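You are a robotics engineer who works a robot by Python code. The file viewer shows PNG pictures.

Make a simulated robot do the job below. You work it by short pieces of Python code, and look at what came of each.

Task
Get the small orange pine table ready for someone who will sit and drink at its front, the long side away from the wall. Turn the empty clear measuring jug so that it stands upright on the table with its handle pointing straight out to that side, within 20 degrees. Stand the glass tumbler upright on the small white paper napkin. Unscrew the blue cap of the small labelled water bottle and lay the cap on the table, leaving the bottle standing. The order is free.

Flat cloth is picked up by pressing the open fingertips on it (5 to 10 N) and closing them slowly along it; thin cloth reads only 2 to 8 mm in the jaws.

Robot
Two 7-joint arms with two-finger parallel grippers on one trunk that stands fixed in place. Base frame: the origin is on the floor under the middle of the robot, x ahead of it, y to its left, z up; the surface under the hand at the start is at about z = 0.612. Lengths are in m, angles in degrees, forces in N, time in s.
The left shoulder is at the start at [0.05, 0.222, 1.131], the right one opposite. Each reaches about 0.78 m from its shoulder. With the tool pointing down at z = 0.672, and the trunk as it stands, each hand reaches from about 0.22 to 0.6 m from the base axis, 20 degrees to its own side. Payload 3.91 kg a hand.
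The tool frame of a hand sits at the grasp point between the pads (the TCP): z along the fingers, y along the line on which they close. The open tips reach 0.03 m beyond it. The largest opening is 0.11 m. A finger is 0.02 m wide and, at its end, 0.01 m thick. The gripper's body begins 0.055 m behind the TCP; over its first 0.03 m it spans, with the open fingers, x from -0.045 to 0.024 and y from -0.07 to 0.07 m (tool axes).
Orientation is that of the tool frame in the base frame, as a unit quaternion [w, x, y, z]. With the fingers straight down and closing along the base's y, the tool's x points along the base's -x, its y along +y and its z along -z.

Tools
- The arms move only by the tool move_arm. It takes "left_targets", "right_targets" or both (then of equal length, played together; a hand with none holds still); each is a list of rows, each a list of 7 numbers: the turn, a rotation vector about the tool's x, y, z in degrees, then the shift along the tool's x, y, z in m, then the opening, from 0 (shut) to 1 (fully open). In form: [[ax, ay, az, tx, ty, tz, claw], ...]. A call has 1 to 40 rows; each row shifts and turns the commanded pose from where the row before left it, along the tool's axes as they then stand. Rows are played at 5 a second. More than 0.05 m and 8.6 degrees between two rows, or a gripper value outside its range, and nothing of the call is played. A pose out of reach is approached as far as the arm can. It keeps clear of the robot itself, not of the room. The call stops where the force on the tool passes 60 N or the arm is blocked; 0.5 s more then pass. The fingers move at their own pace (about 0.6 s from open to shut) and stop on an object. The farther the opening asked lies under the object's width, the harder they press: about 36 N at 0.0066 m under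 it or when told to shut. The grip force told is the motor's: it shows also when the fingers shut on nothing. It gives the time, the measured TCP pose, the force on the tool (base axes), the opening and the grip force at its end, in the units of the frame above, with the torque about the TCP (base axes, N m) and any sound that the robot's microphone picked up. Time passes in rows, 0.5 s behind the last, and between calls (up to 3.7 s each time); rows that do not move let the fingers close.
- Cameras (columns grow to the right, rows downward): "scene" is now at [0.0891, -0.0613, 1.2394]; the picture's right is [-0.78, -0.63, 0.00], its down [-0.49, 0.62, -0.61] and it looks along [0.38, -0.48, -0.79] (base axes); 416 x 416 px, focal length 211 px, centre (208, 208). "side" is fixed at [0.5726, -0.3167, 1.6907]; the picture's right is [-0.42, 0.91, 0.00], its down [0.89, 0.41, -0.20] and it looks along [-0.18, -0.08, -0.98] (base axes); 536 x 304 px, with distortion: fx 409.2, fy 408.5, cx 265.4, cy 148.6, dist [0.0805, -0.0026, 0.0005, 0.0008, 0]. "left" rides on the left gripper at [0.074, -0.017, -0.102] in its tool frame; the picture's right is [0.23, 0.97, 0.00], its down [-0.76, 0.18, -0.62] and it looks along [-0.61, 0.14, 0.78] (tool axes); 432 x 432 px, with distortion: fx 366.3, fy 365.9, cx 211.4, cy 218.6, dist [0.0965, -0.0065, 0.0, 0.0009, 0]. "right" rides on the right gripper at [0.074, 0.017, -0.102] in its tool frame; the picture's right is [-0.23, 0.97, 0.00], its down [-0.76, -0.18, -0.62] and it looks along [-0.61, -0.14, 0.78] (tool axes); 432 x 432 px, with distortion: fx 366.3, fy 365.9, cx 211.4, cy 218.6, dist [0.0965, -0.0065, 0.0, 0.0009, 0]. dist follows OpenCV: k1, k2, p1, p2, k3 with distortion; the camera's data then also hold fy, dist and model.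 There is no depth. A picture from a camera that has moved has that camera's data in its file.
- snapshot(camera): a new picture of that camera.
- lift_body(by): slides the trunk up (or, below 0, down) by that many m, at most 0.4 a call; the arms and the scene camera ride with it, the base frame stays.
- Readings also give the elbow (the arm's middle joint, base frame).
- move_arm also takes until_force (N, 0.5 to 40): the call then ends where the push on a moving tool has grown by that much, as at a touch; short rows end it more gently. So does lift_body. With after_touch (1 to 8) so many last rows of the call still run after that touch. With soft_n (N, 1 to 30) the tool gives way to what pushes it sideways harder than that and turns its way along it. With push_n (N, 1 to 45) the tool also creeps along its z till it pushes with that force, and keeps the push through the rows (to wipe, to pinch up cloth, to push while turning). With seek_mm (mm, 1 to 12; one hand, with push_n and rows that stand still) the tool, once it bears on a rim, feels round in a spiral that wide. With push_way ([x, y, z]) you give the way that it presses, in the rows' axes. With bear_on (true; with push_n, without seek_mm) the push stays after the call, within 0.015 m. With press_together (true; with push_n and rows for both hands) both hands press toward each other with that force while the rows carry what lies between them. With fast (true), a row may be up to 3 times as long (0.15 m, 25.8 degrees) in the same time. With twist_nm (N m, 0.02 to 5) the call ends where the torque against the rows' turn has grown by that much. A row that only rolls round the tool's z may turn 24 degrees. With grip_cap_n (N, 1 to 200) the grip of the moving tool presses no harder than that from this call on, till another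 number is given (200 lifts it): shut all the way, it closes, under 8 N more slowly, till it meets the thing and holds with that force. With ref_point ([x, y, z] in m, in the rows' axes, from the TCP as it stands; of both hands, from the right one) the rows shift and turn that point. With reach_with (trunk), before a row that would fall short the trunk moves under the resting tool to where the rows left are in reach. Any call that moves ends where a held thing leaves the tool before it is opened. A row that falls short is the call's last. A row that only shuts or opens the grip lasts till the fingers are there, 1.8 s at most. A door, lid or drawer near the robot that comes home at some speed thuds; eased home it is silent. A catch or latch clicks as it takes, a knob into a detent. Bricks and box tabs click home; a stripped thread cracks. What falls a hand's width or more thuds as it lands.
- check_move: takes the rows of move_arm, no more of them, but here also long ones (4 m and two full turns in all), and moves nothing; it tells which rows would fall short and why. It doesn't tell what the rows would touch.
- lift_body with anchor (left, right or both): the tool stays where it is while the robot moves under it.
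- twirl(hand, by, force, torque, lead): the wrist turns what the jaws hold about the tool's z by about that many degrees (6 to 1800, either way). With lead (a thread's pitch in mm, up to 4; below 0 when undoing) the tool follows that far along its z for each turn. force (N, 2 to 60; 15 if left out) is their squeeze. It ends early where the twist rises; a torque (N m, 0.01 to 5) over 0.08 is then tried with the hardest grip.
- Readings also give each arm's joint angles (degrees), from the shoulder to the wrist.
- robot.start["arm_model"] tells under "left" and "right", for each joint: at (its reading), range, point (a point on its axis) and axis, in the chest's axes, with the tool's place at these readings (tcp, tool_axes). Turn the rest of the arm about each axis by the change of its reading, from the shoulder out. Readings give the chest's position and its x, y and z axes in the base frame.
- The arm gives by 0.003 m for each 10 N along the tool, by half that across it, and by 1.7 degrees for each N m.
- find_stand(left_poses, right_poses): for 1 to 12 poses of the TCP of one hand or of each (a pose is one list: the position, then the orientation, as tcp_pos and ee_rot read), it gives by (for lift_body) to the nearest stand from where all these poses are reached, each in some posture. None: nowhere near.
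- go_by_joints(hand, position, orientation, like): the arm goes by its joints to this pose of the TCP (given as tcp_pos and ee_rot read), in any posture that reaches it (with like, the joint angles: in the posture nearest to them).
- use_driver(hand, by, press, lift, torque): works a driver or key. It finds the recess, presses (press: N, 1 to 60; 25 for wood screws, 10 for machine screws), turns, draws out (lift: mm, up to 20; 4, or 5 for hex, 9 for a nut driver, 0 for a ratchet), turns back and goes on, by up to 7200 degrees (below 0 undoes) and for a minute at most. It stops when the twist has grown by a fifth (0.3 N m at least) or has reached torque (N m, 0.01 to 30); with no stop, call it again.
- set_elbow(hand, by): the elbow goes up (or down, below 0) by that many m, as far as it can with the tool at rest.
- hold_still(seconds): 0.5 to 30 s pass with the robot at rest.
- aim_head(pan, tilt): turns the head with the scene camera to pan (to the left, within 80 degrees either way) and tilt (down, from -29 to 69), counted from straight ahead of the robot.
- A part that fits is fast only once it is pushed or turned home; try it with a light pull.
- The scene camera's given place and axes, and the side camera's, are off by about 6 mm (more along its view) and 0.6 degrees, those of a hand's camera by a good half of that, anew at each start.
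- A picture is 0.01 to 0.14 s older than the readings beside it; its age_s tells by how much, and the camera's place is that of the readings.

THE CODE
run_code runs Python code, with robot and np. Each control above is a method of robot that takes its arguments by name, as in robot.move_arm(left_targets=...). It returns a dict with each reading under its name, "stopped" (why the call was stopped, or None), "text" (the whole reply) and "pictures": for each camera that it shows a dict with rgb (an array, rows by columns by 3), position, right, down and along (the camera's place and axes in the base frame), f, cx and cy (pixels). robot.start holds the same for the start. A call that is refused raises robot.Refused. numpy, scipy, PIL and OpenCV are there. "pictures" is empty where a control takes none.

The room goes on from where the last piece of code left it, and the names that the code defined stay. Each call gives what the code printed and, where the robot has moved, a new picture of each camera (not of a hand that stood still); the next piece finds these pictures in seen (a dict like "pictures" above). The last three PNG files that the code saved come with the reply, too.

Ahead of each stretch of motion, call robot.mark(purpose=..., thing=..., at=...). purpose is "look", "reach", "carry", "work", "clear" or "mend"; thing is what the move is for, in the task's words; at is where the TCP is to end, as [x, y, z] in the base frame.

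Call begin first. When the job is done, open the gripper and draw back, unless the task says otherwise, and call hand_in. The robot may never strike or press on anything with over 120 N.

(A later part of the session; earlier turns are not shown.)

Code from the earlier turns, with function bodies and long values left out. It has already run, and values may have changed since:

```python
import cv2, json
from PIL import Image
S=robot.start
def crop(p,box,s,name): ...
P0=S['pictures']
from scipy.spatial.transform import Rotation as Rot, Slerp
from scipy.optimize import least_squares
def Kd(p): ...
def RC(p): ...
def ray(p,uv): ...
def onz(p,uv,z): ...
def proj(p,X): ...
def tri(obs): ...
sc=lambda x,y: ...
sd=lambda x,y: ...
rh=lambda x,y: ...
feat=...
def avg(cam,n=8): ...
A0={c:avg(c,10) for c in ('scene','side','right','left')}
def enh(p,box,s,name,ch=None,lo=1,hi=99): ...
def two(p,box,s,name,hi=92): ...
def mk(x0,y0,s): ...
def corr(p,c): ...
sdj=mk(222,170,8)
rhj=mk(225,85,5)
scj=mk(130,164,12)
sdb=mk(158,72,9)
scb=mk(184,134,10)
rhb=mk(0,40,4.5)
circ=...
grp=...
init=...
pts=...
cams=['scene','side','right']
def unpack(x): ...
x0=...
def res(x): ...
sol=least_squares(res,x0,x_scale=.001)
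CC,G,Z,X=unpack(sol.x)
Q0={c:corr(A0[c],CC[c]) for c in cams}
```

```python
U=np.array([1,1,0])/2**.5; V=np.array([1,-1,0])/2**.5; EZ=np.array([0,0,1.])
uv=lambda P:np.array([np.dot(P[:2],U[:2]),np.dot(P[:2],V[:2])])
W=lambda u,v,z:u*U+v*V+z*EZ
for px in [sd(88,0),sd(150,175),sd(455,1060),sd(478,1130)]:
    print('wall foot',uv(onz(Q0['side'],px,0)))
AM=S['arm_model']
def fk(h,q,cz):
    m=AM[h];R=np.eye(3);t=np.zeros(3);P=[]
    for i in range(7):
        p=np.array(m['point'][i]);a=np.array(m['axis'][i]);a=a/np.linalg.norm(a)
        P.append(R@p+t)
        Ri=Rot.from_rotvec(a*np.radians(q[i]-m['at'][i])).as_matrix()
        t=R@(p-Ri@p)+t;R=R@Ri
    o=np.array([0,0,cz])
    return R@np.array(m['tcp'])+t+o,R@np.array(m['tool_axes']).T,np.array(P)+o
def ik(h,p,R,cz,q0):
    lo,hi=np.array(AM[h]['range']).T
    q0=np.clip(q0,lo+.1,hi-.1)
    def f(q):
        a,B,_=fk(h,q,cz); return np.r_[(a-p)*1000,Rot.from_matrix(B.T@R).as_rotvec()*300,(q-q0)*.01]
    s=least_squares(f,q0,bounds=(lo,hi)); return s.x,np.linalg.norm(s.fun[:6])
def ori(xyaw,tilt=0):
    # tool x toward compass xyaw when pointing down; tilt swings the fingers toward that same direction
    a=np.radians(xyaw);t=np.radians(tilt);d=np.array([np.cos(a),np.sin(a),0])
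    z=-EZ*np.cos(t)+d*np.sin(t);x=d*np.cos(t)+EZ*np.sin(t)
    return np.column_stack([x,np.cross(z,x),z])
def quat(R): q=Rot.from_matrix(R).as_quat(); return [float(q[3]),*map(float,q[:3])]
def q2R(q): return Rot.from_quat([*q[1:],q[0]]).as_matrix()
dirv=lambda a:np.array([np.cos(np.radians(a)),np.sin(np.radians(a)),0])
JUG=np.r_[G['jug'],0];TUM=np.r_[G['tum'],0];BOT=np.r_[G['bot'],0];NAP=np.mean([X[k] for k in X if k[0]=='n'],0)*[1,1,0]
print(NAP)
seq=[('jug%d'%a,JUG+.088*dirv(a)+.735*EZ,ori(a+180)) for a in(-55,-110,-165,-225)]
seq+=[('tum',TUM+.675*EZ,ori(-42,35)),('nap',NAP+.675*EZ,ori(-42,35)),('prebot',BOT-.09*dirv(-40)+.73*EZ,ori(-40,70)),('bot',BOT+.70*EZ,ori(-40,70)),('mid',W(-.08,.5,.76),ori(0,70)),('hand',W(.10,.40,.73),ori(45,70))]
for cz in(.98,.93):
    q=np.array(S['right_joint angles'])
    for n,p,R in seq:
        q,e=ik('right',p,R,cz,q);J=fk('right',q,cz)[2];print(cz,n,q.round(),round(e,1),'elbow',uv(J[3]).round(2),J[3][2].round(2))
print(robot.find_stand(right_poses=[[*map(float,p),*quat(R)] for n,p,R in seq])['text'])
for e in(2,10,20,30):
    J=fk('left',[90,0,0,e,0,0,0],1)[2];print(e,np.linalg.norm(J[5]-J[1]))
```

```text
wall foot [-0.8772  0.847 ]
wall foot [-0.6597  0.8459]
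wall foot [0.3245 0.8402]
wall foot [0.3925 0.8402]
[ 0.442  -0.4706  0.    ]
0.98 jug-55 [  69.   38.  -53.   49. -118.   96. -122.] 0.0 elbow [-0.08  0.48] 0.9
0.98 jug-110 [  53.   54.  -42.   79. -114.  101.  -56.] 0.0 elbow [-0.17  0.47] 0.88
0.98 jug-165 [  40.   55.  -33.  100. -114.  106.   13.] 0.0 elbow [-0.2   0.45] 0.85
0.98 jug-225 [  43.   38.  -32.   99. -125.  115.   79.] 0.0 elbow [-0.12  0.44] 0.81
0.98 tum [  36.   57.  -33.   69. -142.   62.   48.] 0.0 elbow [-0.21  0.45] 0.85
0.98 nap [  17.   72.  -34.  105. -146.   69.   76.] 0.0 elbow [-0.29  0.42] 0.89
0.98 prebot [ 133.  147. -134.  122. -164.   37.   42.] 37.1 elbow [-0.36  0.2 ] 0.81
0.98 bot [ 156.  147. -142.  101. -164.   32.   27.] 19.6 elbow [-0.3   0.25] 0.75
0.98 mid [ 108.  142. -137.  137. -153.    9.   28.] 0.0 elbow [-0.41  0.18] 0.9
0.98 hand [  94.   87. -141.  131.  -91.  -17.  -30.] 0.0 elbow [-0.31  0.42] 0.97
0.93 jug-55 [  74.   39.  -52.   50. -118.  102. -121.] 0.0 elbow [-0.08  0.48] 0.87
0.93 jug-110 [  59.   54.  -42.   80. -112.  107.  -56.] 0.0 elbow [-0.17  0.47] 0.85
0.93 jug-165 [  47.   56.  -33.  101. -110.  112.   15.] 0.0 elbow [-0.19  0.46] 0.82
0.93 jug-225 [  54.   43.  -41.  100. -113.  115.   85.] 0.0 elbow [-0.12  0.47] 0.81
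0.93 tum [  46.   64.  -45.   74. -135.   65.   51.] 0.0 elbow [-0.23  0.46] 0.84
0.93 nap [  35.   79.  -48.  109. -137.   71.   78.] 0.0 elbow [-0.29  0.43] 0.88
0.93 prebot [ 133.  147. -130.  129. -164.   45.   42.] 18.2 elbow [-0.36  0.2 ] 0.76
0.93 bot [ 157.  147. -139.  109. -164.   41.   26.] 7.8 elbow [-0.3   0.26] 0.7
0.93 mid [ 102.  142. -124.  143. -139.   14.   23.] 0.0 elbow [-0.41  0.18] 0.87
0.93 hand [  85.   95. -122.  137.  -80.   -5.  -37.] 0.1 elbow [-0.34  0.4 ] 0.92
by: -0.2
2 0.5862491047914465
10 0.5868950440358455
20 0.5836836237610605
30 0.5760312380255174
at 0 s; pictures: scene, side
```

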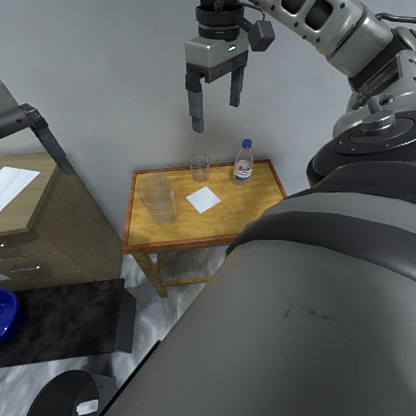

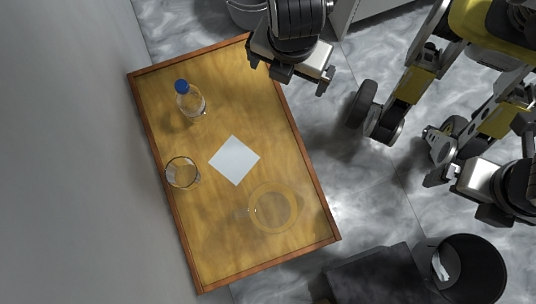

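```python
for cz in(.98,.93):
  for tilt in (70,78):
    for yaw in(-20,-5,10):
        q=np.array([35,79,-48,109,-137,71,78.]);out=[]
        for n,p,R in [('pre',BOT-.09*dirv(yaw)+.72*EZ,ori(yaw,tilt)),('bot',BOT+.69*EZ,ori(yaw,tilt)),('mid',W(-.10,.52,.74),ori(35,tilt)),('hand',W(.07,.41,.74),ori(70,tilt))]:
            q,e=ik('right',p,R,cz,q);J=fk('right',q,cz)[2];print(cz,tilt,yaw,n,q.round(),round(e,1),'elbow',uv(J[3]).round(2),J[3][2].round(2))
        print()
crop(A0['side'],(200,0,536,304),4,'a.png')
crop(A0['scene'],(160,0,416,150),5,'b.png')
```

```text
0.98 70 -20 pre [ 114.  139. -133.  111. -164.    4.   48.] 0.0 elbow [-0.4  0.2] 0.88
0.98 70 -20 bot [ 139.  132. -147.   94. -131.    8.    9.] 0.0 elbow [-0.36  0.28] 0.82
0.98 70 -20 mid [  70.  114. -116.  108. -164.  -41.   45.] 0.0 elbow [-0.39  0.32] 1.01
0.98 70 -20 hand [ 101.   81. -147.  113. -164.  -36.   38.] 30.4 elbow [-0.29  0.44] 0.97

0.98 70 -5 pre [  88.  122. -129.   96. -140.  -26.   36.] 0.0 elbow [-0.41  0.28] 0.97
0.98 70 -5 bot [ 107.  105. -147.   84. -124.  -24.   27.] 0.0 elbow [-0.37  0.35] 0.94
0.98 70 -5 mid [  70.  114. -116.  108. -164.  -41.   45.] 0.0 elbow [-0.39  0.32] 1.01
0.98 70 -5 hand [ 101.   81. -147.  113. -164.  -36.   38.] 30.4 elbow [-0.29  0.44] 0.97

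0.98 70 10 pre [  35.  103. -104.   76. -124.  -60.   35.] 0.0 elbow [-0.35  0.38] 1.02
0.98 70 10 bot [  40.   93.  -98.   70. -127.  -49.   38.] 0.0 elbow [-0.33  0.4 ] 0.97
0.98 70 10 mid [  37.  110.  -95.  108. -143.  -47.   28.] 0.0 elbow [-0.36  0.36] 1.05
0.98 70 10 hand [ -46.  114.   -7.  116. -143.  -43.   23.] 0.0 elbow [-0.24  0.46] 1.05

0.98 78 -20 pre [ 122.  145. -136.  108. -164.   -3.   40.] 0.0 elbow [-0.39  0.18] 0.84
0.98 78 -20 bot [ 140.  136. -147.   94. -164.   -1.   39.] 11.2 elbow [-0.36  0.26] 0.81
0.98 78 -20 mid [  86.  115. -129.  104. -164.  -47.   43.] 0.0 elbow [-0.4   0.31] 0.98
0.98 78 -20 hand [ 101.   84. -147.  112. -164.  -43.   38.] 6.6 elbow [-0.3   0.43] 0.97

0.98 78 -5 pre [ 102.  126. -137.   93. -145.  -31.   36.] 0.0 elbow [-0.41  0.26] 0.93
0.98 78 -5 bot [  91.   96. -147.   80. -100.  -45.   14.] 0.0 elbow [-0.34  0.39] 0.96
0.98 78 -5 mid [  68.  110. -119.  104. -151.  -51.   32.] 0.0 elbow [-0.38  0.34] 1.0
0.98 78 -5 hand [ 101.   84. -147.  112. -164.  -43.   38.] 6.6 elbow [-0.3   0.43] 0.97

0.98 78 10 pre [  24.   99. -100.   72. -113.  -72.   30.] 0.0 elbow [-0.34  0.39] 1.0
0.98 78 10 bot [  31.   89.  -93.   66. -118.  -59.   32.] 0.0 elbow [-0.32  0.41] 0.96
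0.98 78 10 mid [  29.  106.  -93.  104. -134.  -59.   20.] 0.0 elbow [-0.35  0.38] 1.04
0.98 78 10 hand [ -57.  121.   -6.  113. -129.  -58.   11.] 0.0 elbow [-0.2   0.47] 1.05

0.93 70 -20 pre [ 103.  137. -123.  116. -164.    6.   56.] 0.0 elbow [-0.41  0.21] 0.87
0.93 70 -20 bot [ 123.  123. -138.  100. -164.    9.   55.] 0.0 elbow [-0.39  0.29] 0.84
0.93 70 -20 mid [  60.  119. -101.  113. -164.  -42.   51.] 0.0 elbow [-0.39  0.3 ] 0.99
0.93 70 -20 hand [ -16.  106.  -23.  122. -164.  -37.   47.] 0.0 elbow [-0.3   0.42] 1.0

0.93 70 -5 pre [  77.  125. -115.  101. -142.  -24.   43.] 0.0 elbow [-0.41  0.26] 0.96
0.93 70 -5 bot [  91.  109. -125.   91. -133.  -19.   36.] 0.0 elbow [-0.38  0.34] 0.92
0.93 70 -5 mid [  60.  119. -101.  113. -164.  -42.   51.] 0.0 elbow [-0.39  0.3 ] 0.99
0.93 70 -5 hand [ -16.  106.  -23.  122. -164.  -37.   47.] 0.0 elbow [-0.3   0.42] 1.0

0.93 70 10 pre [  50.  113. -105.   82. -139.  -53.   46.] 0.0 elbow [-0.38  0.34] 0.99
0.93 70 10 bot [  53.  101. -101.   77. -138.  -42.   46.] 0.0 elbow [-0.35  0.38] 0.95
0.93 70 10 mid [  47.  119.  -94.  113. -154.  -44.   42.] 0.0 elbow [-0.38  0.32] 1.01
0.93 70 10 hand [ -16.  106.  -23.  122. -164.  -37.   47.] 0.0 elbow [-0.3   0.42] 1.0

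0.93 78 -20 pre [ 114.  143. -128.  114. -164.    1.   47.] 0.0 elbow [-0.4   0.19] 0.82
0.93 78 -20 bot [ 135.  132. -142.   98. -164.    4.   44.] 0.0 elbow [-0.37  0.27] 0.79
0.93 78 -20 mid [  74.  119. -113.  110. -164.  -47.   48.] 0.0 elbow [-0.4   0.29] 0.96
0.93 78 -20 hand [ -15.   99.  -24.  119. -164.  -43.   44.] 0.0 elbow [-0.31  0.42] 0.96

0.93 78 -5 pre [  89.  127. -124.   99. -142.  -29.   38.] 0.0 elbow [-0.41  0.25] 0.92
0.93 78 -5 bot [ 108.  112. -139.   88. -133.  -24.   31.] 0.0 elbow [-0.38  0.33] 0.88
0.93 78 -5 mid [  74.  119. -113.  110. -164.  -47.   48.] 0.0 elbow [-0.4   0.29] 0.96
0.93 78 -5 hand [ -15.   99.  -24.  119. -164.  -43.   44.] 0.0 elbow [-0.31  0.42] 0.96

0.93 78 10 pre [  52.  109. -111.   79. -129.  -61.   39.] 0.0 elbow [-0.37  0.35] 0.97
0.93 78 10 bot [  55.   98. -108.   74. -127.  -52.   37.] 0.0 elbow [-0.35  0.39] 0.94
0.93 78 10 mid [  49.  116. -100.  110. -146.  -52.   34.] 0.0 elbow [-0.38  0.33] 1.0
0.93 78 10 hand [ -15.   99.  -24.  119. -164.  -43.   44.] 0.0 elbow [-0.31  0.42] 0.96
at 0 s; pictures: a.png, b.png
```

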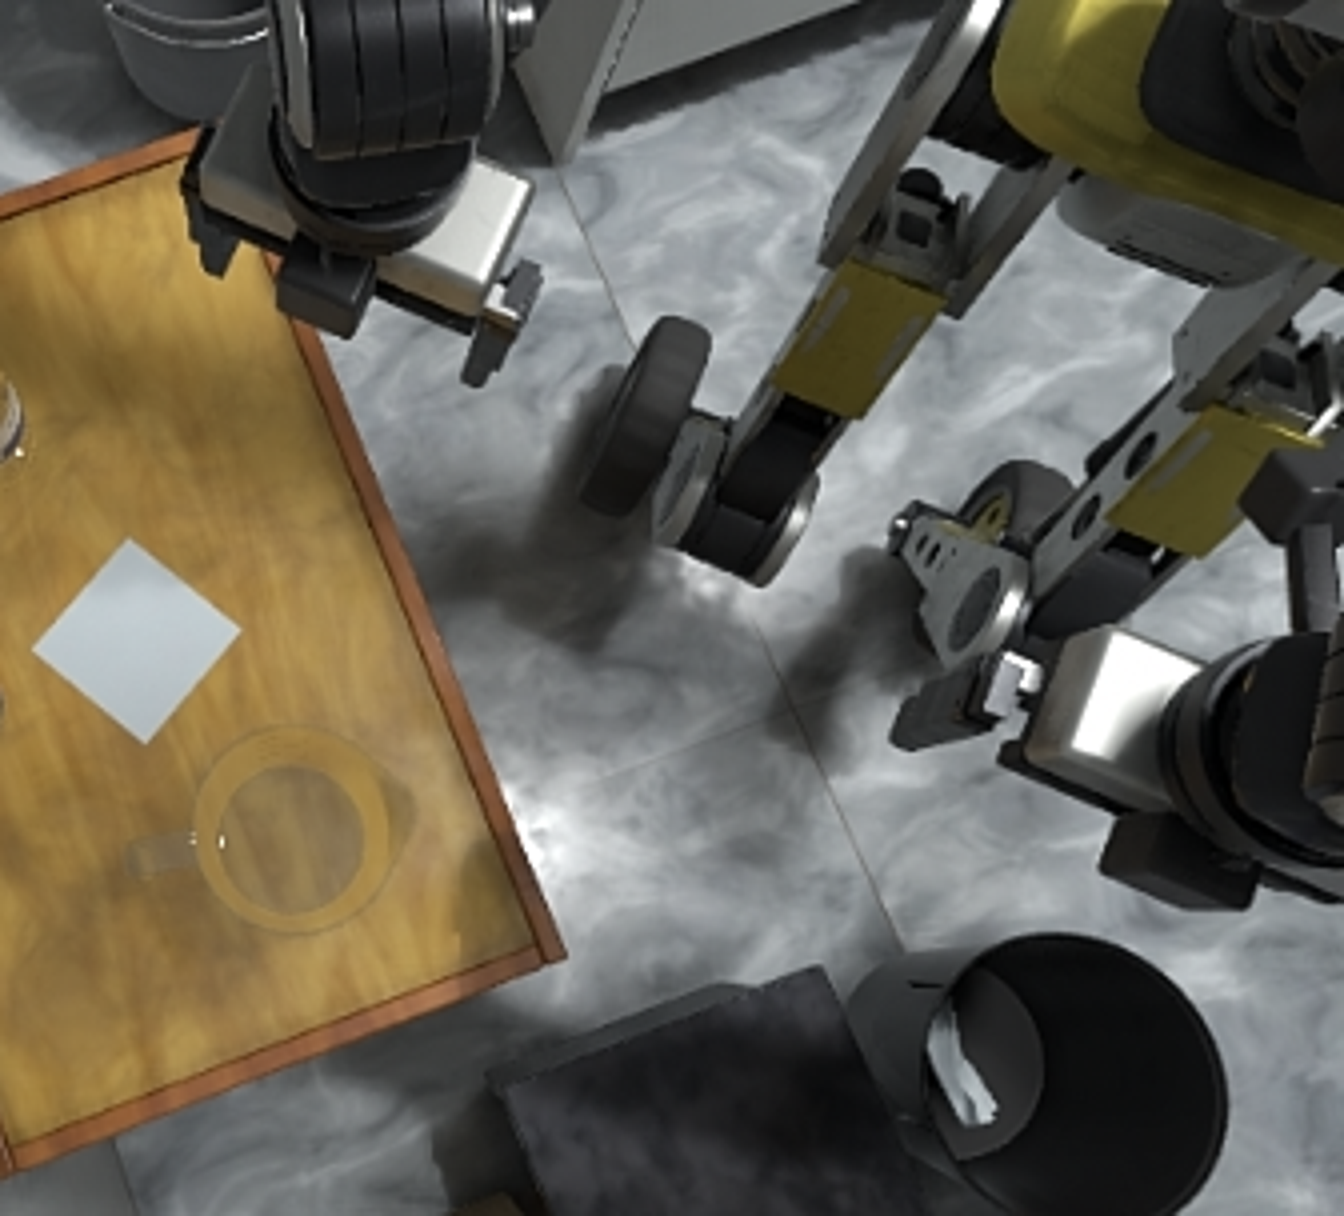

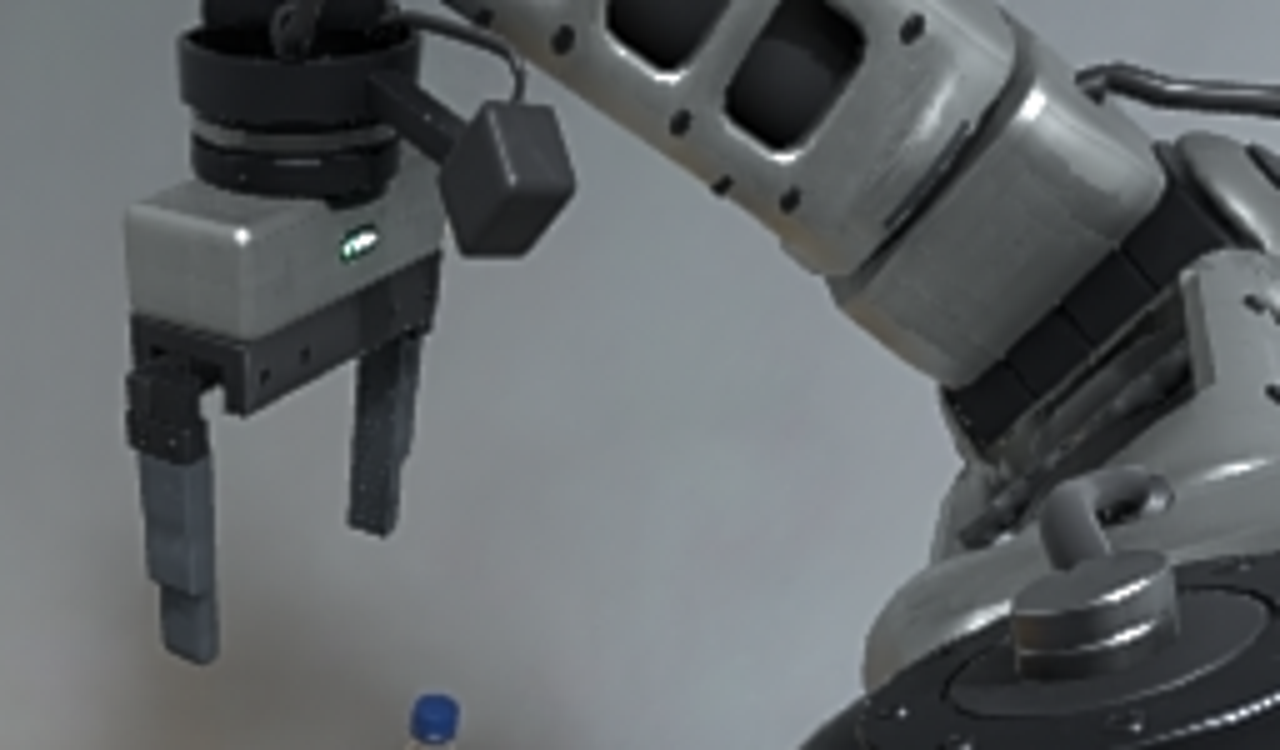

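```python
s4=mk(200,0,4)
for n,px in [('foot',(565,165)),('foot2',(510,68)),('foot3',(553,162))]:
    P=onz(Q0['side'],s4([px])[0],0);print(n,P,uv(P))
for z in(.2,.3,.4,.5): print(onz(Q0['side'],s4([(640,0)])[0],z))
print(onz(Q0['side'],s4([(600,100)])[0],0.05),onz(Q0['side'],s4([(860,2)])[0],0.05))
print('bin',onz(Q0['side'],s4([(200,110)])[0],0.0))
rng=np.random.default_rng(0)
def family(h,p,R,cz,n=40):
    lo,hi=np.array(AM[h]['range']).T;out=[]
    for i in range(n):
        q,e=ik(h,p,R,cz,rng.uniform(lo,hi))
        if e<.5: J=fk(h,q,cz)[2];out.append(np.r_[q.round(),J[3].round(2)])
    out.sort(key=lambda r:r[-1]);return np.array(out)
for cz in(.95,1.05):
  for yaw in(-45,-5):
    print(cz,yaw);print(family('right',BOT+.69*EZ,ori(yaw,75),cz,24))
```

```text
foot [-0.3069 -0.3598 -0.    ] [-0.4715  0.0374]
foot2 [-0.3876 -0.4601  0.    ] [-0.5994  0.0513]
foot3 [-0.3048 -0.3731  0.    ] [-0.4794  0.0483]
[-0.391  -0.3555  0.2   ]
[-0.3261 -0.3528  0.3   ]
[-0.2612 -0.3501  0.4   ]
[-0.1964 -0.3474  0.5   ]
[-0.3643 -0.3536  0.05  ] [-0.5793 -0.1448  0.05  ]
bin [-0.2003 -0.7524  0.    ]
0.95 -45
[[  -7.     13.     46.    105.      7.    -34.   -172.      0.03   -0.3     0.66]
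 [   8.      1.     59.    105.   -161.     39.    -24.      0.1    -0.25    0.66]
 [   3.      5.     55.    105.   -164.     37.    -15.      0.08   -0.26    0.66]
 [  14.     -2.     65.    105.     22.    -42.    144.      0.13   -0.23    0.66]
 [  29.     -7.     79.    105.   -155.     48.    -56.      0.2    -0.21    0.69]
 [ -22.     30.     34.    105.    -10.    -35.   -132.     -0.03   -0.38    0.71]
 [ -29.     38.     29.    105.    164.     37.     65.     -0.04   -0.41    0.74]
 [ -29.     38.     29.    105.    164.     37.     65.     -0.04   -0.41    0.74]
 [ -29.     38.     29.    105.    164.     37.     65.     -0.04   -0.41    0.74]
 [ -39.     52.     24.    105.    -23.    -43.    -91.     -0.04   -0.46    0.8 ]
 [  60.     -5.    108.    105.     22.    -61.     87.      0.31   -0.21    0.8 ]
 [  79.      4.    124.    105.   -164.     68.   -115.      0.34   -0.26    0.88]
 [  79.      4.    124.    105.   -164.     68.   -115.      0.34   -0.26    0.88]
 [  40.     95.    -89.    105.    -23.    -59.    -43.      0.05   -0.52    0.95]
 [  23.     95.    -73.    105.    -23.    -60.    -41.      0.05   -0.52    0.96]
 [ 170.     82.    137.    105.    158.     62.    143.      0.07   -0.52    0.97]
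 [ 160.     81.    144.    105.    158.     62.    146.      0.08   -0.52    0.98]
 [ 105.     29.    146.    105.      1.    -74.     27.      0.3    -0.38    1.  ]
 [ 104.     29.    146.    105.      1.    -74.     27.      0.3    -0.38    1.  ]]
0.95 -5
[[  14.     17.     75.     87.   -119.     79.    -70.      0.12   -0.33    0.68]
 [  -4.     24.     61.     87.     79.    -61.    117.      0.04   -0.36    0.68]
 [  -5.     24.     61.     86.     79.    -60.    117.      0.04   -0.36    0.68]
 [  33.     14.     91.     87.     42.    -94.     98.      0.2    -0.32    0.71]
 [  33.     14.     91.     87.     41.    -94.     98.      0.21   -0.32    0.71]
 [  31.     14.     89.     87.   -136.     92.    -80.      0.19   -0.32    0.71]
 [ 160.    147.   -130.     86.     96.    -44.    118.     -0.02   -0.4     0.72]
 [ -26.     37.     46.     87.    -76.     37.    -64.     -0.04   -0.41    0.74]
 [  61.     20.    113.     87.      7.   -106.     72.      0.29   -0.34    0.81]
 [ 138.    130.   -142.     86.    140.    -22.     97.     -0.06   -0.46    0.81]
 [  73.     26.    122.     87.     -9.   -105.     59.      0.3    -0.37    0.86]
 [ -57.     62.     35.     86.   -164.    -18.     54.     -0.05   -0.49    0.87]
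 [ -59.     63.     36.     87.     22.     19.   -131.     -0.05   -0.49    0.87]
 [  99.    107.   -138.     87.   -120.    -28.     23.     -0.02   -0.51    0.92]
 [  94.     40.    136.     86.    142.     96.   -143.      0.27   -0.43    0.95]
 [  66.    101.   -117.     87.   -104.    -37.     16.      0.01   -0.52    0.96]
 [  24.     99.    -83.     86.    -95.    -44.     14.      0.04   -0.52    0.98]
 [ 130.     66.    144.     87.    108.     68.   -162.      0.14   -0.5     1.01]
 [ 133.     68.    143.     87.    -74.    -65.     17.      0.13   -0.5     1.01]
 [ 130.     67.    144.     87.    108.     67.   -162.      0.14   -0.5     1.01]]
1.05 -45
[[   0.      4.     53.     88.   -152.     18.    -27.      0.06   -0.26    0.75]
 [  -4.      7.     47.     88.     16.    -16.    172.      0.04   -0.27    0.76]
 [ -12.     16.     36.     88.    164.     16.     37.      0.01   -0.32    0.77]
 [ -12.     16.     36.     88.    164.     16.     37.      0.01   -0.32    0.77]
 [ -16.     22.     30.     88.    149.     19.     61.     -0.01   -0.34    0.78]
 [  31.     -7.     90.     88.     45.    -40.     96.      0.2    -0.21    0.79]
 [ -18.     24.     28.     88.    145.     20.     68.     -0.01   -0.35    0.79]
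 [  39.     -6.     99.     88.     43.    -46.     87.      0.23   -0.21    0.82]
 [ -24.     37.     16.     88.    136.     30.     94.     -0.03   -0.41    0.83]
 [ -27.     58.     -5.     88.    -43.    -45.    -60.     -0.     -0.47    0.9 ]
 [ -21.     69.    -21.     88.    -39.    -52.    -49.      0.03   -0.5     0.94]
 [ 166.    107.    147.     88.    143.     55.    136.      0.04   -0.5     0.95]
 [ 170.    105.    141.     88.    -36.    -57.    -41.      0.05   -0.51    0.96]
 [ 170.    105.    141.     88.    144.     57.    139.      0.05   -0.51    0.96]
 [ 170.    105.    141.     88.    -36.    -57.    -41.      0.05   -0.51    0.96]
 [  21.     79.    -79.     88.    148.     61.    147.      0.08   -0.51    0.98]
 [  24.     79.    -82.     88.    -31.    -62.    -33.      0.08   -0.51    0.98]
 [  60.     78.   -124.     88.    153.     65.    154.      0.11   -0.51    1.  ]
 [  66.     76.   -132.     88.    -26.    -66.    -24.      0.12   -0.51    1.  ]
 [  55.     78.   -119.     88.    152.     65.    153.      0.11   -0.51    1.  ]
 [  56.     78.   -120.     88.    -28.    -65.    -27.      0.11   -0.51    1.  ]]
1.05 -5
[[   6.     18.     69.     68.   -105.     65.    -87.      0.09   -0.33    0.77]
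 [ -15.     31.     42.     68.    112.    -42.     92.      0.     -0.39    0.81]
 [ 159.    142.   -147.     68.    -50.     34.    -95.     -0.02   -0.41    0.83]
 [ -21.     38.     33.     68.    -50.     34.    -96.     -0.02   -0.41    0.83]
 [ -23.     41.     29.     68.    139.    -32.     80.     -0.02   -0.42    0.84]
 [  41.     18.    111.     68.   -153.     92.   -108.      0.23   -0.33    0.84]
 [ -25.     43.     26.     68.    -34.     30.   -104.     -0.02   -0.43    0.85]
 [  53.     24.    127.     68.      7.    -96.     59.      0.25   -0.36    0.88]
 [  64.     34.    143.     68.    164.     95.   -135.      0.26   -0.4     0.93]
 [  67.     38.    147.     68.    158.     94.   -139.      0.25   -0.41    0.95]
 [ -18.     78.    -38.     68.   -108.    -44.     17.      0.04   -0.51    0.97]
 [  -4.     80.    -57.     68.   -102.    -47.     16.      0.06   -0.51    0.98]
 [ 170.    100.    131.     68.   -104.    -46.     16.      0.05   -0.51    0.98]
 [  22.     82.    -89.     68.    -95.    -52.     15.      0.07   -0.51    0.99]
 [  21.     82.    -87.     68.    -95.    -51.     15.      0.07   -0.51    0.99]
 [  29.     82.    -98.     68.     87.     53.   -165.      0.08   -0.51    0.99]
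 [  38.     81.   -108.     68.    -91.    -54.     15.      0.08   -0.51    1.  ]
 [  54.     80.   -128.     68.     93.     57.   -165.      0.1    -0.51    1.  ]
 [  47.     81.   -120.     68.    -89.    -56.     15.      0.09   -0.51    1.  ]
 [  36.     81.   -106.     68.    -92.    -54.     15.      0.08   -0.51    1.  ]
 [  67.     77.   -147.     68.    -81.    -61.     15.      0.11   -0.51    1.  ]
 [  46.     81.   -119.     68.    -89.    -56.     15.      0.09   -0.51    1.  ]]
at 0 s; pictures: none, as the robot has not moved
```

```python
from scipy.interpolate import PchipInterpolator
ST=dict(S)
def pose(h): return np.array(ST[h+'_tcp_pos'],float),q2R(ST[h+'_ee_rot'])
def upd(r,show=True):
    ST.update({k:v for k,v in r.items() if k!='pictures'})
    if show: print(r['text'])
    return r
CL={'left':1.,'right':1.}
def dense(h,wps,start=None,N=400):
    p0,R0=start or pose(h)
    P=[p0];Rs=[R0];C=[CL[h]]
    for w in wps:
        P.append(np.array(w[0],float));Rs.append(w[1] if w[1] is not None else Rs[-1]);C.append(w[2] if len(w)>2 and w[2] is not None else C[-1])
    P=np.array(P);RR=Rot.from_matrix(np.array(Rs))
    d=[max(np.linalg.norm(P[i+1]-P[i])/.05,np.degrees((RR[i].inv()*RR[i+1]).magnitude())/8.6,1e-3) for i in range(len(P)-1)]
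    t=np.r_[0,np.cumsum(d)];s=np.linspace(0,t[-1],N)
    return PchipInterpolator(t,P)(s),Slerp(t,RR)(np.clip(s,0,t[-1])),np.interp(s,t,C)
def mkrows(h,wps,v=.04,w=8.,n=None,start=None,ramp=2):
    P,R,C=dense(h,wps,start)
    c=np.maximum(np.linalg.norm(np.diff(P,axis=0),axis=1)/v,np.degrees((R[:-1].inv()*R[1:]).magnitude())/w)+1e-9
    c=np.r_[0,np.cumsum(c)]
    if n is None:n=int(np.ceil(c[-1]))+ramp
    k=np.arange(n);sp=np.minimum(1,np.minimum(k+1,n-k)/(ramp+1));f=np.r_[0,np.cumsum(sp)]/sp.sum()*c[-1]
    f=np.clip(f,0,c[-1])
    Pp=np.array([np.interp(f,c,P[:,i]) for i in range(3)]).T;Rr=Slerp(c,R)(f);Cc=np.interp(f,c,C)
    return [[*map(float,(Rr[i].inv()*Rr[i+1]).as_rotvec(degrees=True)),*map(float,Rr[i].inv().apply(Pp[i+1]-Pp[i])),float(np.clip(Cc[i+1],0,1))] for i in range(n)]
def still(c,n=1): return [[0,0,0,0,0,0,float(c)] for i in range(n)]
def play(left=None,right=None,show=True,**kw):
    a={}
    if left is not None:a['left_targets']=left
    if right is not None:a['right_targets']=right
    r=upd(robot.move_arm(**a,**kw),show)
    if left is not None:CL['left']=left[-1][6]
    if right is not None:CL['right']=right[-1][6]
    return r
fl=lambda p:[round(float(x),4) for x in p]
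HA=-55
pre=JUG+.088*dirv(HA)+.815*EZ
robot.mark(purpose='reach',thing='measuring jug',at=fl(pre))
upd(robot.lift_body(by=-.17))
rows=mkrows('right',[(pre,ori(HA+180),.55)])
print(len(rows),robot.check_move(right_targets=rows))
```

```text
time_s: 2.9
left_tcp_pos: [0.3991, -0.0594, 0.8974]
left_ee_rot: [0.0, 0.0, 1.0, 0.001]
left_contact_force: [-0.3, 0.3, 0.6]
left_ft_torque: [-0.01, 0.01, 0.01]
left_opening: 0.1098
left_finger_force: 0.0
left_joint angles: [101.2, 2.9, -79.9, 83.2, -79.9, 101.7, -97.7]
left_elbow: [0.3441, 0.2172, 1.0261]
right_tcp_pos: [0.3269, -0.3922, 0.8851]
right_ee_rot: [0.001, 0.0, 1.0, 0.0]
right_contact_force: [0.1, -0.4, 0.3]
right_ft_torque: [-0.04, -0.01, 0.01]
right_opening: 0.11
right_finger_force: 0.0
right_joint angles: [52.7, 82.9, -26.9, 116.3, -82.0, 115.2, -147.2]
right_elbow: [0.0966, -0.516, 0.9515]
trunk travel left (down, up): [-0.203, 0.279]
chest position: [-0.0004, 0.0007, 0.9627]
chest axes: [[1.0, 0.0, -0.0001], [0.0, 1.0, 0.0], [0.0001, 0.0, 1.0]]
head pan, tilt: [-51.2, 52.2]
9 {'stopped': None, 'text': 'every row is in reach', 'every row is in reach': '', 'pictures': {}}
at 3 s; pictures: scene, right, left, side
```

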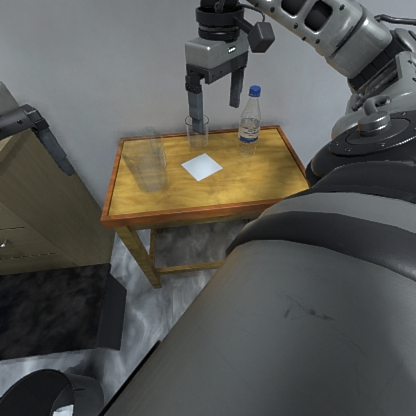

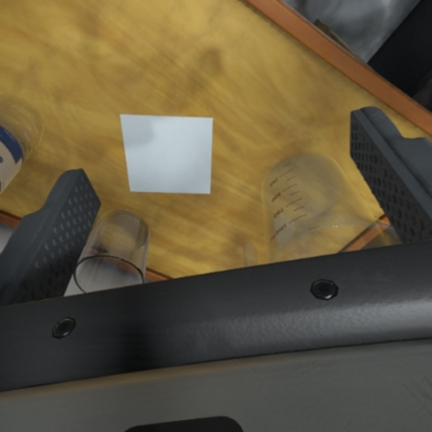

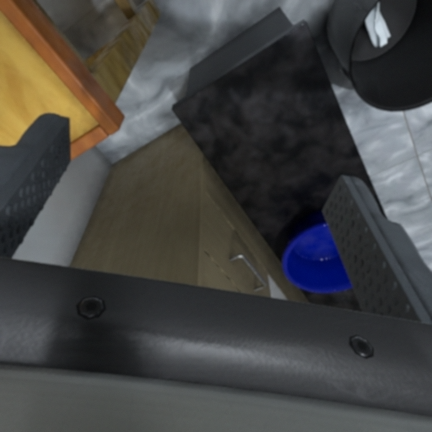

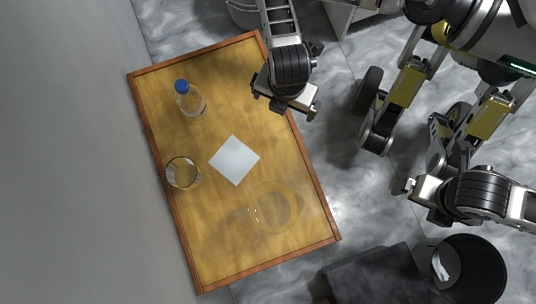

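```python
P1=dict(seen)
rows=mkrows('right',[([.47,-.395,.855],ori(150),.8),(pre,ori(HA+180),.55)])
r=play(right=rows)
P2=avg('right',6)
def circle(c,z,r,n=60):
    a=np.linspace(0,2*np.pi,n);return np.c_[c[0]+r*np.cos(a),c[1]+r*np.sin(a),np.full(n,z)]
def overlay(p,lines,name,box=None,s=2,mode=None):
    H,Wd=p['rgb'].shape[:2];box=box or (0,0,Wd,H)
    a=enh(p,box,s,None,mode,1,99 if mode is None else 60) if mode!='raw' else cv2.resize(p['rgb'][box[1]:box[3],box[0]:box[2]],None,fx=s,fy=s,interpolation=cv2.INTER_CUBIC)
    a=np.ascontiguousarray(a)
    for L in lines:
        for u in (proj(p,L)+.5-np.array(box[:2]))*s:
            if np.all(np.abs(u)<5000):cv2.circle(a,(int(u[0]),int(u[1])),1,(255,0,0),-1)
    Image.fromarray(a).save(name)
def handle_lines(J,a):
    d=dirv(a);n=dirv(a+90);L=[]
    for s in(-.01,.01):
        L.append(np.array([J+r*d+s*n+.748*EZ for r in np.linspace(.059,.098,12)]))
    return L
overlay(P2,[circle(JUG,*Z['jug_rim']),circle(TUM,*Z['tum_rim'])]+handle_lines(JUG,HA),'a.png',(0,0,432,300),3,'raw')
```

```text
time_s: 5.2
left_tcp_pos: [0.3993, -0.059, 0.8968]
left_ee_rot: [0.0, 0.0, 1.0, 0.001]
left_contact_force: [-0.8, 0.9, -0.7]
left_ft_torque: [-0.01, 0.04, 0.0]
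left_opening: 0.1098
left_finger_force: 0.0
left_joint angles: [101.7, 2.9, -80.2, 83.1, -79.5, 101.5, -97.8]
left_elbow: [0.3409, 0.2163, 1.0241]
right_tcp_pos: [0.5678, -0.3977, 0.814]
right_ee_rot: [-0.002, 0.461, 0.887, -0.003]
right_contact_force: [-0.5, -0.4, -0.4]
right_ft_torque: [-0.06, 0.0, 0.03]
right_opening: 0.0601
right_finger_force: 0.0
right_joint angles: [85.9, 41.6, -69.7, 49.3, -104.1, 101.7, -119.3]
right_elbow: [0.2866, -0.4064, 0.9503]
right joints allow a turn about the tool's z of: [290.0, -50.0]
trunk travel left (down, up): [-0.203, 0.279]
chest position: [0.0012, -0.0003, 0.9608]
chest axes: [[1.0, 0.0, 0.0], [0.0, 1.0, 0.0], [0.0, 0.0, 1.0]]
head pan, tilt: [-51.2, 52.2]
at 5 s; pictures: scene, right, side, a.png
```

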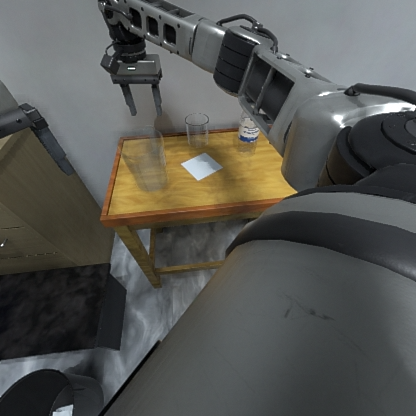

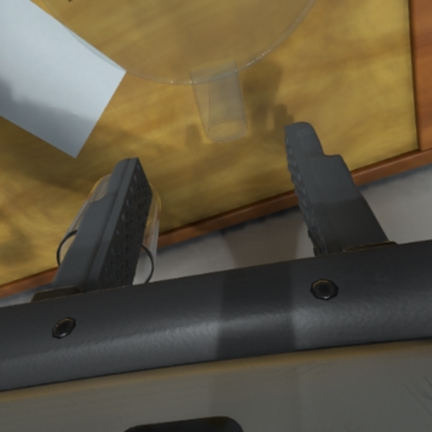

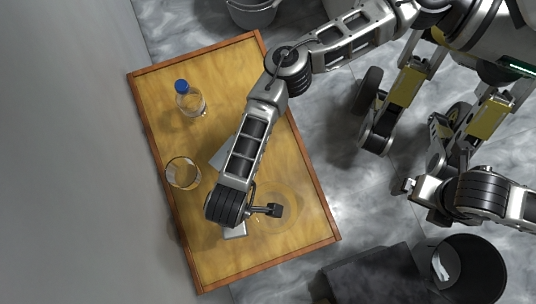

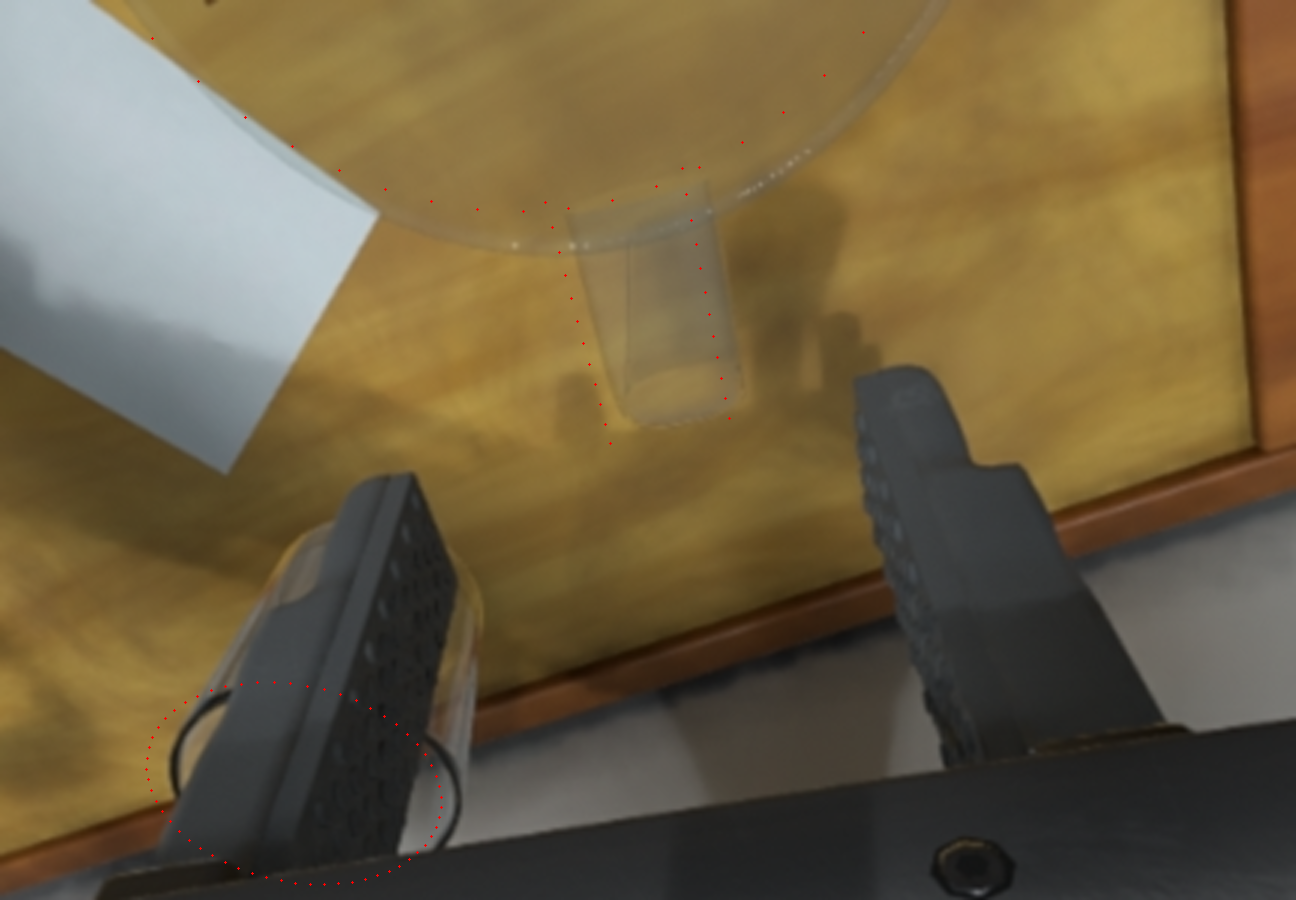

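```python
def napcorners(p,guess,win=3):
    a=p.get('rgbf',p['rgb']).astype(np.float32);b=a[...,2]
    # fit the four edges by the blue channel's step
    from scipy.ndimage import map_coordinates
    g=np.array(guess,float)
    for it in range(2):
        Ls=[]
        for i in range(4):
            A,B=g[i],g[(i+1)%4];d=(B-A)/np.linalg.norm(B-A);n=np.array([-d[1],d[0]]);E=[]
            for t in np.linspace(.15,.85,25):
                s=np.linspace(-win,win,61);c=A+t*(B-A);Pq=c+s[:,None]*n
                val=map_coordinates(b,[Pq[:,1],Pq[:,0]],order=1);w=np.abs(np.gradient(val))**2
                E.append(c+n*(w@s)/w.sum())
            E=np.array(E);m=E.mean(0);n=np.linalg.svd(E-m)[2][1];Ls.append((n,n@m))
        g=np.array([np.linalg.solve([Ls[i-1][0],Ls[i][0]],[Ls[i-1][1],Ls[i][1]]) for i in range(4)])
    return g
NK=['nap_back','nap_r','nap_front','nap_l']
views={'scene0':('scene',A0['scene']),'side0':('side',A0['side']),'right0':('right',A0['right']),'scene1':('scene',P1['scene']),'right1':('right',P1['right']),'right2':('right',P2)}
PT={k:{c+'0':u for c,u in v.items()} for k,v in pts.items()}
for vn in ['scene0','side0','right0','scene1','right1']:
    c,p=views[vn];g=napcorners(p,proj(corr(p,CC[c]),[X[k] for k in NK]),6 if c=='right' else 3)
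    for k,u in zip(NK,g):PT[k][vn]=u
m3=mk(0,0,3)
PT['nap_l']['right2']=m3([(379,213)])[0];PT['nap_back']['right2']=m3([(228,475)])[0]
CI={k:{c+'0':u for c,u in v.items()} for k,v in circ.items()}
CI['jug_rim']['right2']=m3([(135,5),(250,127),(420,227),(515,245),(572,245),(708,212),(805,152),(890,68),(938,3)])
CI['tum_rim']['right2']=m3([(228,695),(185,733),(174,775),(428,738),(457,800),(440,845)])
# finger tip corners in tool frame
FT={'right':[((.01,-.03,.03),m3([(412,473)])[0]),((-.01,-.03,.03),m3([(458,582)])[0]),((.01,.03,.03),m3([(855,379)])[0]),
             ((.01,-.055,.03),rh(246,507)),((-.01,-.055,.03),rh(303,610)),((.01,.055,.03),rh(1054,335))]}
def totool(p,h):
    t,R=pose(h);q=dict(p);q['position']=R.T@(p['position']-t)
    for k in('right','down','along'):q[k]=R.T@p[k]
    return q
TC={'right':totool(P2,'right')}
print(TC['right']['position'])
for Xt,u in FT['right']:print(proj(TC['right'],Xt)[0],u)
def res2(x):
    C,G,Z,X=unpack(x);r=[]
    Q={n:corr(p,C[c]) for n,(c,p) in views.items()}
    for c in cams:
        k=0.55 if c=='right' else 1
        r+=list(C[c][:3]/np.radians(.35*k))+list(C[c][3:]/(np.array([.004,.004,.006])*k))
    for k,v in PT.items():
        for c,u in v.items(): r+=list((proj(Q[c],X[k])[0]-u)/(.5 if k[0]=='n' else .9))
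        if k[0]=='n': r.append((X[k][2]-.6125)/.002); r.append((X[k][2]-X['nap_l'][2])/.0003)
    for k,v in CI.items():
        for c,us in v.items():
            for u in us:
                P=onz(Q[c],u,Z[k][0]); s=np.linalg.norm(P-Q[c]['position'])/Q[c]['f']
                r.append((np.linalg.norm(P[:2]-G[grp[k]])-Z[k][1])/np.hypot(s*.7,.0007))
    r+=[(Z['tum_base'][0]-.613)/.002,(Z['bot_base'][0]-.616)/.003,(Z['cap_top'][1]-Z['cap_bot'][1])/.001]
    for Xt,u in FT['right']: r+=list((proj(corr(TC['right'],C['right']),Xt)[0]-u)/3)
    return np.array(r)
sol=least_squares(res2,sol.x,x_scale=.001)
CC,G,Z,X=unpack(sol.x)
print(np.sqrt(np.mean(sol.fun**2)),sol.fun[-12:]*3);
for d in (CC,G,Z,X):
    for k,v in d.items():print(k,v)
Q={n:corr(p,CC[c]) for n,(c,p) in views.items()}
a=tri([(Q['right2'],m3([(637,200)])[0]),(Q['right0'],rhj([(193,575)])[0]),(Q['side0'],sdj([(216,335)])[0])])
b=tri([(Q['right2'],m3([(690,424)])[0]),(Q['right0'],rhj([(100,640)])[0]),(Q['side0'],sdj([(75,362)])[0])])
for P,e in(a,b):
    d=P[:2]-G['jug'];print(P,e,np.linalg.norm(d),np.degrees(np.arctan2(d[1],d[0])))
```

```text
[ 0.0748  0.0171 -0.1005]
[133.7835 160.5666] (136.83333333333334, 157.16666666666666)
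[150.35  200.075] (152.16666666666666, 193.5)
[283.6035 128.478 ] (284.5, 125.83333333333333)
[ 75.4463 172.4227] (81.5, 168.5)
[ 96.3795 210.4247] (100.5, 202.83333333333334)
[353.4071 112.7462] (350.8333333333333, 111.16666666666667)
0.6032094960552545 [ 1.8698  0.1592  2.3299  2.2599 -0.8947  0.1207  0.8446  0.4095  1.731   3.0511  0.1802 -0.5589]
scene [-0.0045  0.0018 -0.014   0.0014 -0.0049 -0.0018]
side [ 0.0042  0.0041 -0.0024 -0.0007  0.0011 -0.0012]
right [ 0.0041  0.0021 -0.0009 -0.0007  0.0015 -0.0051]
jug [ 0.523  -0.3251]
tum [ 0.5372 -0.5658]
bot [ 0.3676 -0.6214]
jug_rim [0.7561 0.0595]
jug_base [0.6184 0.0471]
tum_rim [0.7021 0.0388]
lab_top [0.7231 0.0322]
lab_bot [0.6756 0.0327]
cap_top [0.8241 0.0159]
cap_bot [0.808  0.0153]
bot_base [0.6167 0.0303]
tum_base [0.6125 0.0349]
nap_back [ 0.4816 -0.535   0.6121]
nap_r [ 0.3846 -0.5088  0.6122]
nap_front [ 0.4107 -0.4121  0.6122]
nap_l [ 0.5074 -0.4386  0.6122]
tab_BL [ 0.7896 -0.408   0.6168]
tab_FL [ 0.5168 -0.1374  0.6238]
tab_BR [ 0.3514 -0.8428  0.6203]
[ 0.5563 -0.3732  0.7473] [0.0009 0.0021 0.0013] 0.058551868975142925 -55.28292958572864
[ 0.5795 -0.4055  0.74  ] [0.0003 0.0007 0.0005] 0.09831276054684765 -54.8885246590881
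at 5 s; pictures: none, as the robot has not moved
```

```python
JUG=np.r_[G['jug'],0];TUM=np.r_[G['tum'],0];BOT=np.r_[G['bot'],0];NAP=np.mean([X[k] for k in NK],0)*[1,1,0]
g=JUG+.087*dirv(HA)+.732*EZ
robot.mark(purpose='reach',thing='measuring jug',at=fl(g))
rows=mkrows('right',[(g,ori(HA+180),.42)],v=.025)+still(0)
r=play(right=rows)
```

```text
time_s: 7.3
left_tcp_pos: [0.3992, -0.0591, 0.8969]
left_ee_rot: [0.0, 0.0, 1.0, 0.001]
left_contact_force: [-0.3, -0.3, -0.5]
left_ft_torque: [0.03, 0.02, 0.01]
left_opening: 0.1098
left_finger_force: 0.1
left_joint angles: [101.7, 2.9, -80.2, 83.1, -79.5, 101.5, -97.8]
left_elbow: [0.3409, 0.2163, 1.0241]
right_tcp_pos: [0.5723, -0.3961, 0.7336]
right_ee_rot: [-0.001, 0.461, 0.888, 0.004]
right_contact_force: [-0.8, -0.9, 0.2]
right_ft_torque: [-0.1, 0.03, 0.0]
right_opening: 0.022
right_finger_force: 35.4
right_joint angles: [77.8, 40.6, -70.4, 47.4, -104.2, 91.8, -120.2]
right_elbow: [0.2823, -0.4023, 0.9157]
right joints allow a turn about the tool's z of: [290.0, -50.0]
trunk travel left (down, up): [-0.203, 0.279]
chest position: [0.0011, -0.0003, 0.9608]
chest axes: [[1.0, 0.0, 0.0001], [0.0, 1.0, 0.0001], [-0.0001, -0.0001, 1.0]]
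head pan, tilt: [-51.2, 52.2]
at 7 s; pictures: scene, right, side
```

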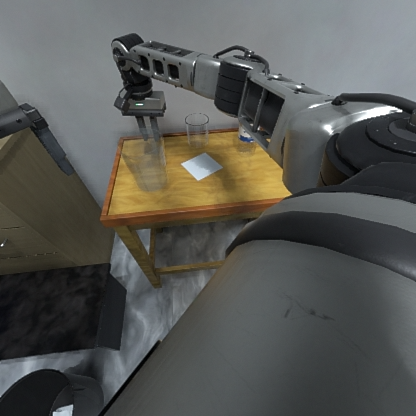

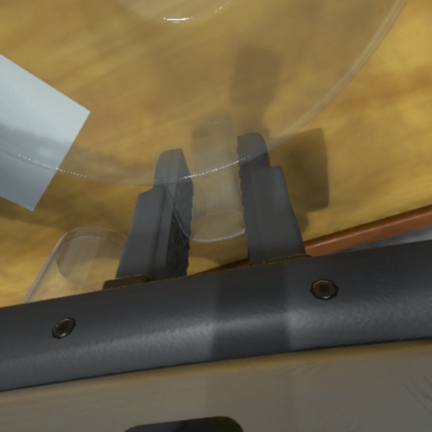

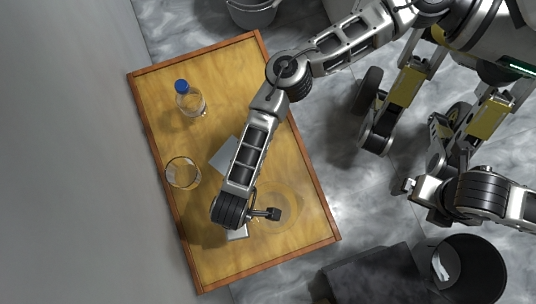

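```python
p0,R0=pose('right')
J2=JUG+.015*V
wps=[(p0+.012*EZ,R0,0)]
for f in np.linspace(0,1,11)[1:]:
    Rz=Rot.from_euler('z',-170*f,degrees=True).as_matrix()
    dz=.02 if f<.85 else (.016 if f<.95 else .009)
    wps.append((JUG+(J2-JUG)*f+Rz@(p0-JUG)+dz*EZ,Rz@R0,0))
rows=mkrows('right',wps[:1],v=.01,ramp=0)+mkrows('right',wps[1:],start=wps[0][:2],w=8.2)
c=robot.check_move(right_targets=rows)['text'];print(len(rows),c)
if c.startswith('every'):
    robot.mark(purpose='carry',thing='measuring jug',at=fl(wps[-1][0]-.009*EZ))
    r=play(right=rows)
```

```text
25 every row is in reach
time_s: 12.8
left_tcp_pos: [0.3994, -0.0591, 0.8967]
left_ee_rot: [0.0, 0.0, 1.0, 0.001]
left_contact_force: [0.3, -0.4, 0.1]
left_ft_torque: [-0.04, 0.0, -0.03]
left_opening: 0.1098
left_finger_force: 0.1
left_joint angles: [101.7, 2.9, -80.2, 83.1, -79.5, 101.5, -97.8]
left_elbow: [0.3409, 0.2163, 1.0241]
right_tcp_pos: [0.4754, -0.2719, 0.7416]
right_ee_rot: [0.004, 0.925, -0.381, 0.003]
right_contact_force: [-0.8, -0.8, -1.9]
right_ft_torque: [0.1, 0.1, 0.02]
right_opening: 0.0221
right_finger_force: 36.5
right_joint angles: [66.1, 49.3, -62.0, 94.2, -105.4, 100.4, 84.4]
right_elbow: [0.2441, -0.437, 0.8899]
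right joints allow a turn about the tool's z of: [90.0, -250.0]
trunk travel left (down, up): [-0.203, 0.279]
chest position: [0.0013, -0.0003, 0.9608]
chest axes: [[1.0, 0.0, -0.0001], [0.0, 1.0, 0.0001], [0.0001, -0.0001, 1.0]]
head pan, tilt: [-51.2, 52.2]
at 13 s; pictures: scene, right, side
```

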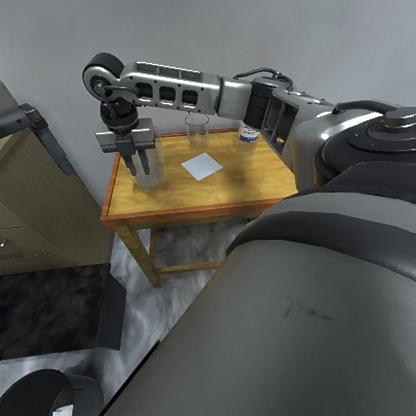

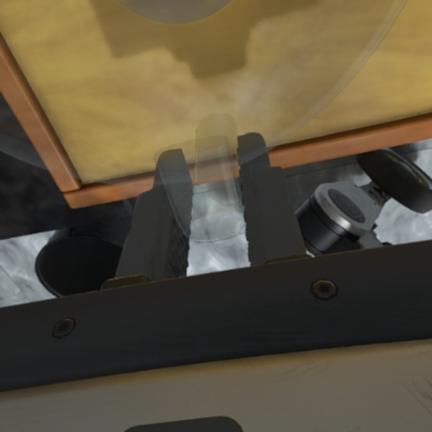

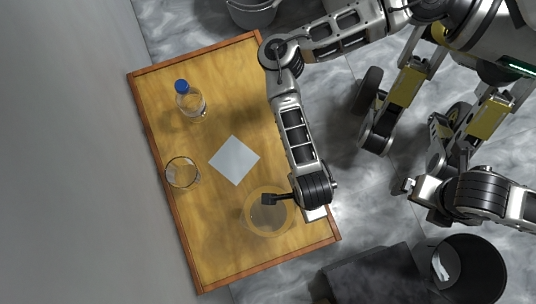

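```python
def line(h,d,n,c):
    R=pose(h)[1];t=R.T@np.array(d,float)/n
    return [[0,0,0,*map(float,t),float(c)] for i in range(n)]
def brief(r,hs=('right',)):
    print('stopped:',r['stopped'],'t',r.get('time_s'))
    for l in r['text'].split('\n'):
        if any(l.startswith(h) for h in hs) or not l.startswith(('left','right','trunk','chest','head','time')):print(l)
r=play(right=line('right',[0,0,-.0105],4,0),until_force=3,show=False);brief(r)
```

```text
stopped: stopped in row 4 (right hand): the force on the tool changed by as much as was asked; the commanded pose now lies on the row's line, as far along as the tool got t 14.4
right_tcp_pos: [0.4751, -0.2729, 0.7316]
right_ee_rot: [0.004, 0.925, -0.38, 0.004]
right_contact_force: [-0.7, 0.6, 0.1]
right_ft_torque: [0.04, 0.04, 0.01]
right_opening: 0.0221
right_finger_force: 36.5
right_joint angles: [65.1, 49.4, -62.4, 94.1, -106.1, 99.3, 84.2]
right_elbow: [0.242, -0.4375, 0.8819]
right joints allow a turn about the tool's z of: [90.0, -250.0]
stopped in row 4 (right hand): the force on the tool changed by as much as was asked; the commanded pose now lies on the row's line, as far along as the tool got
at 14 s; pictures: scene, right, side
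```

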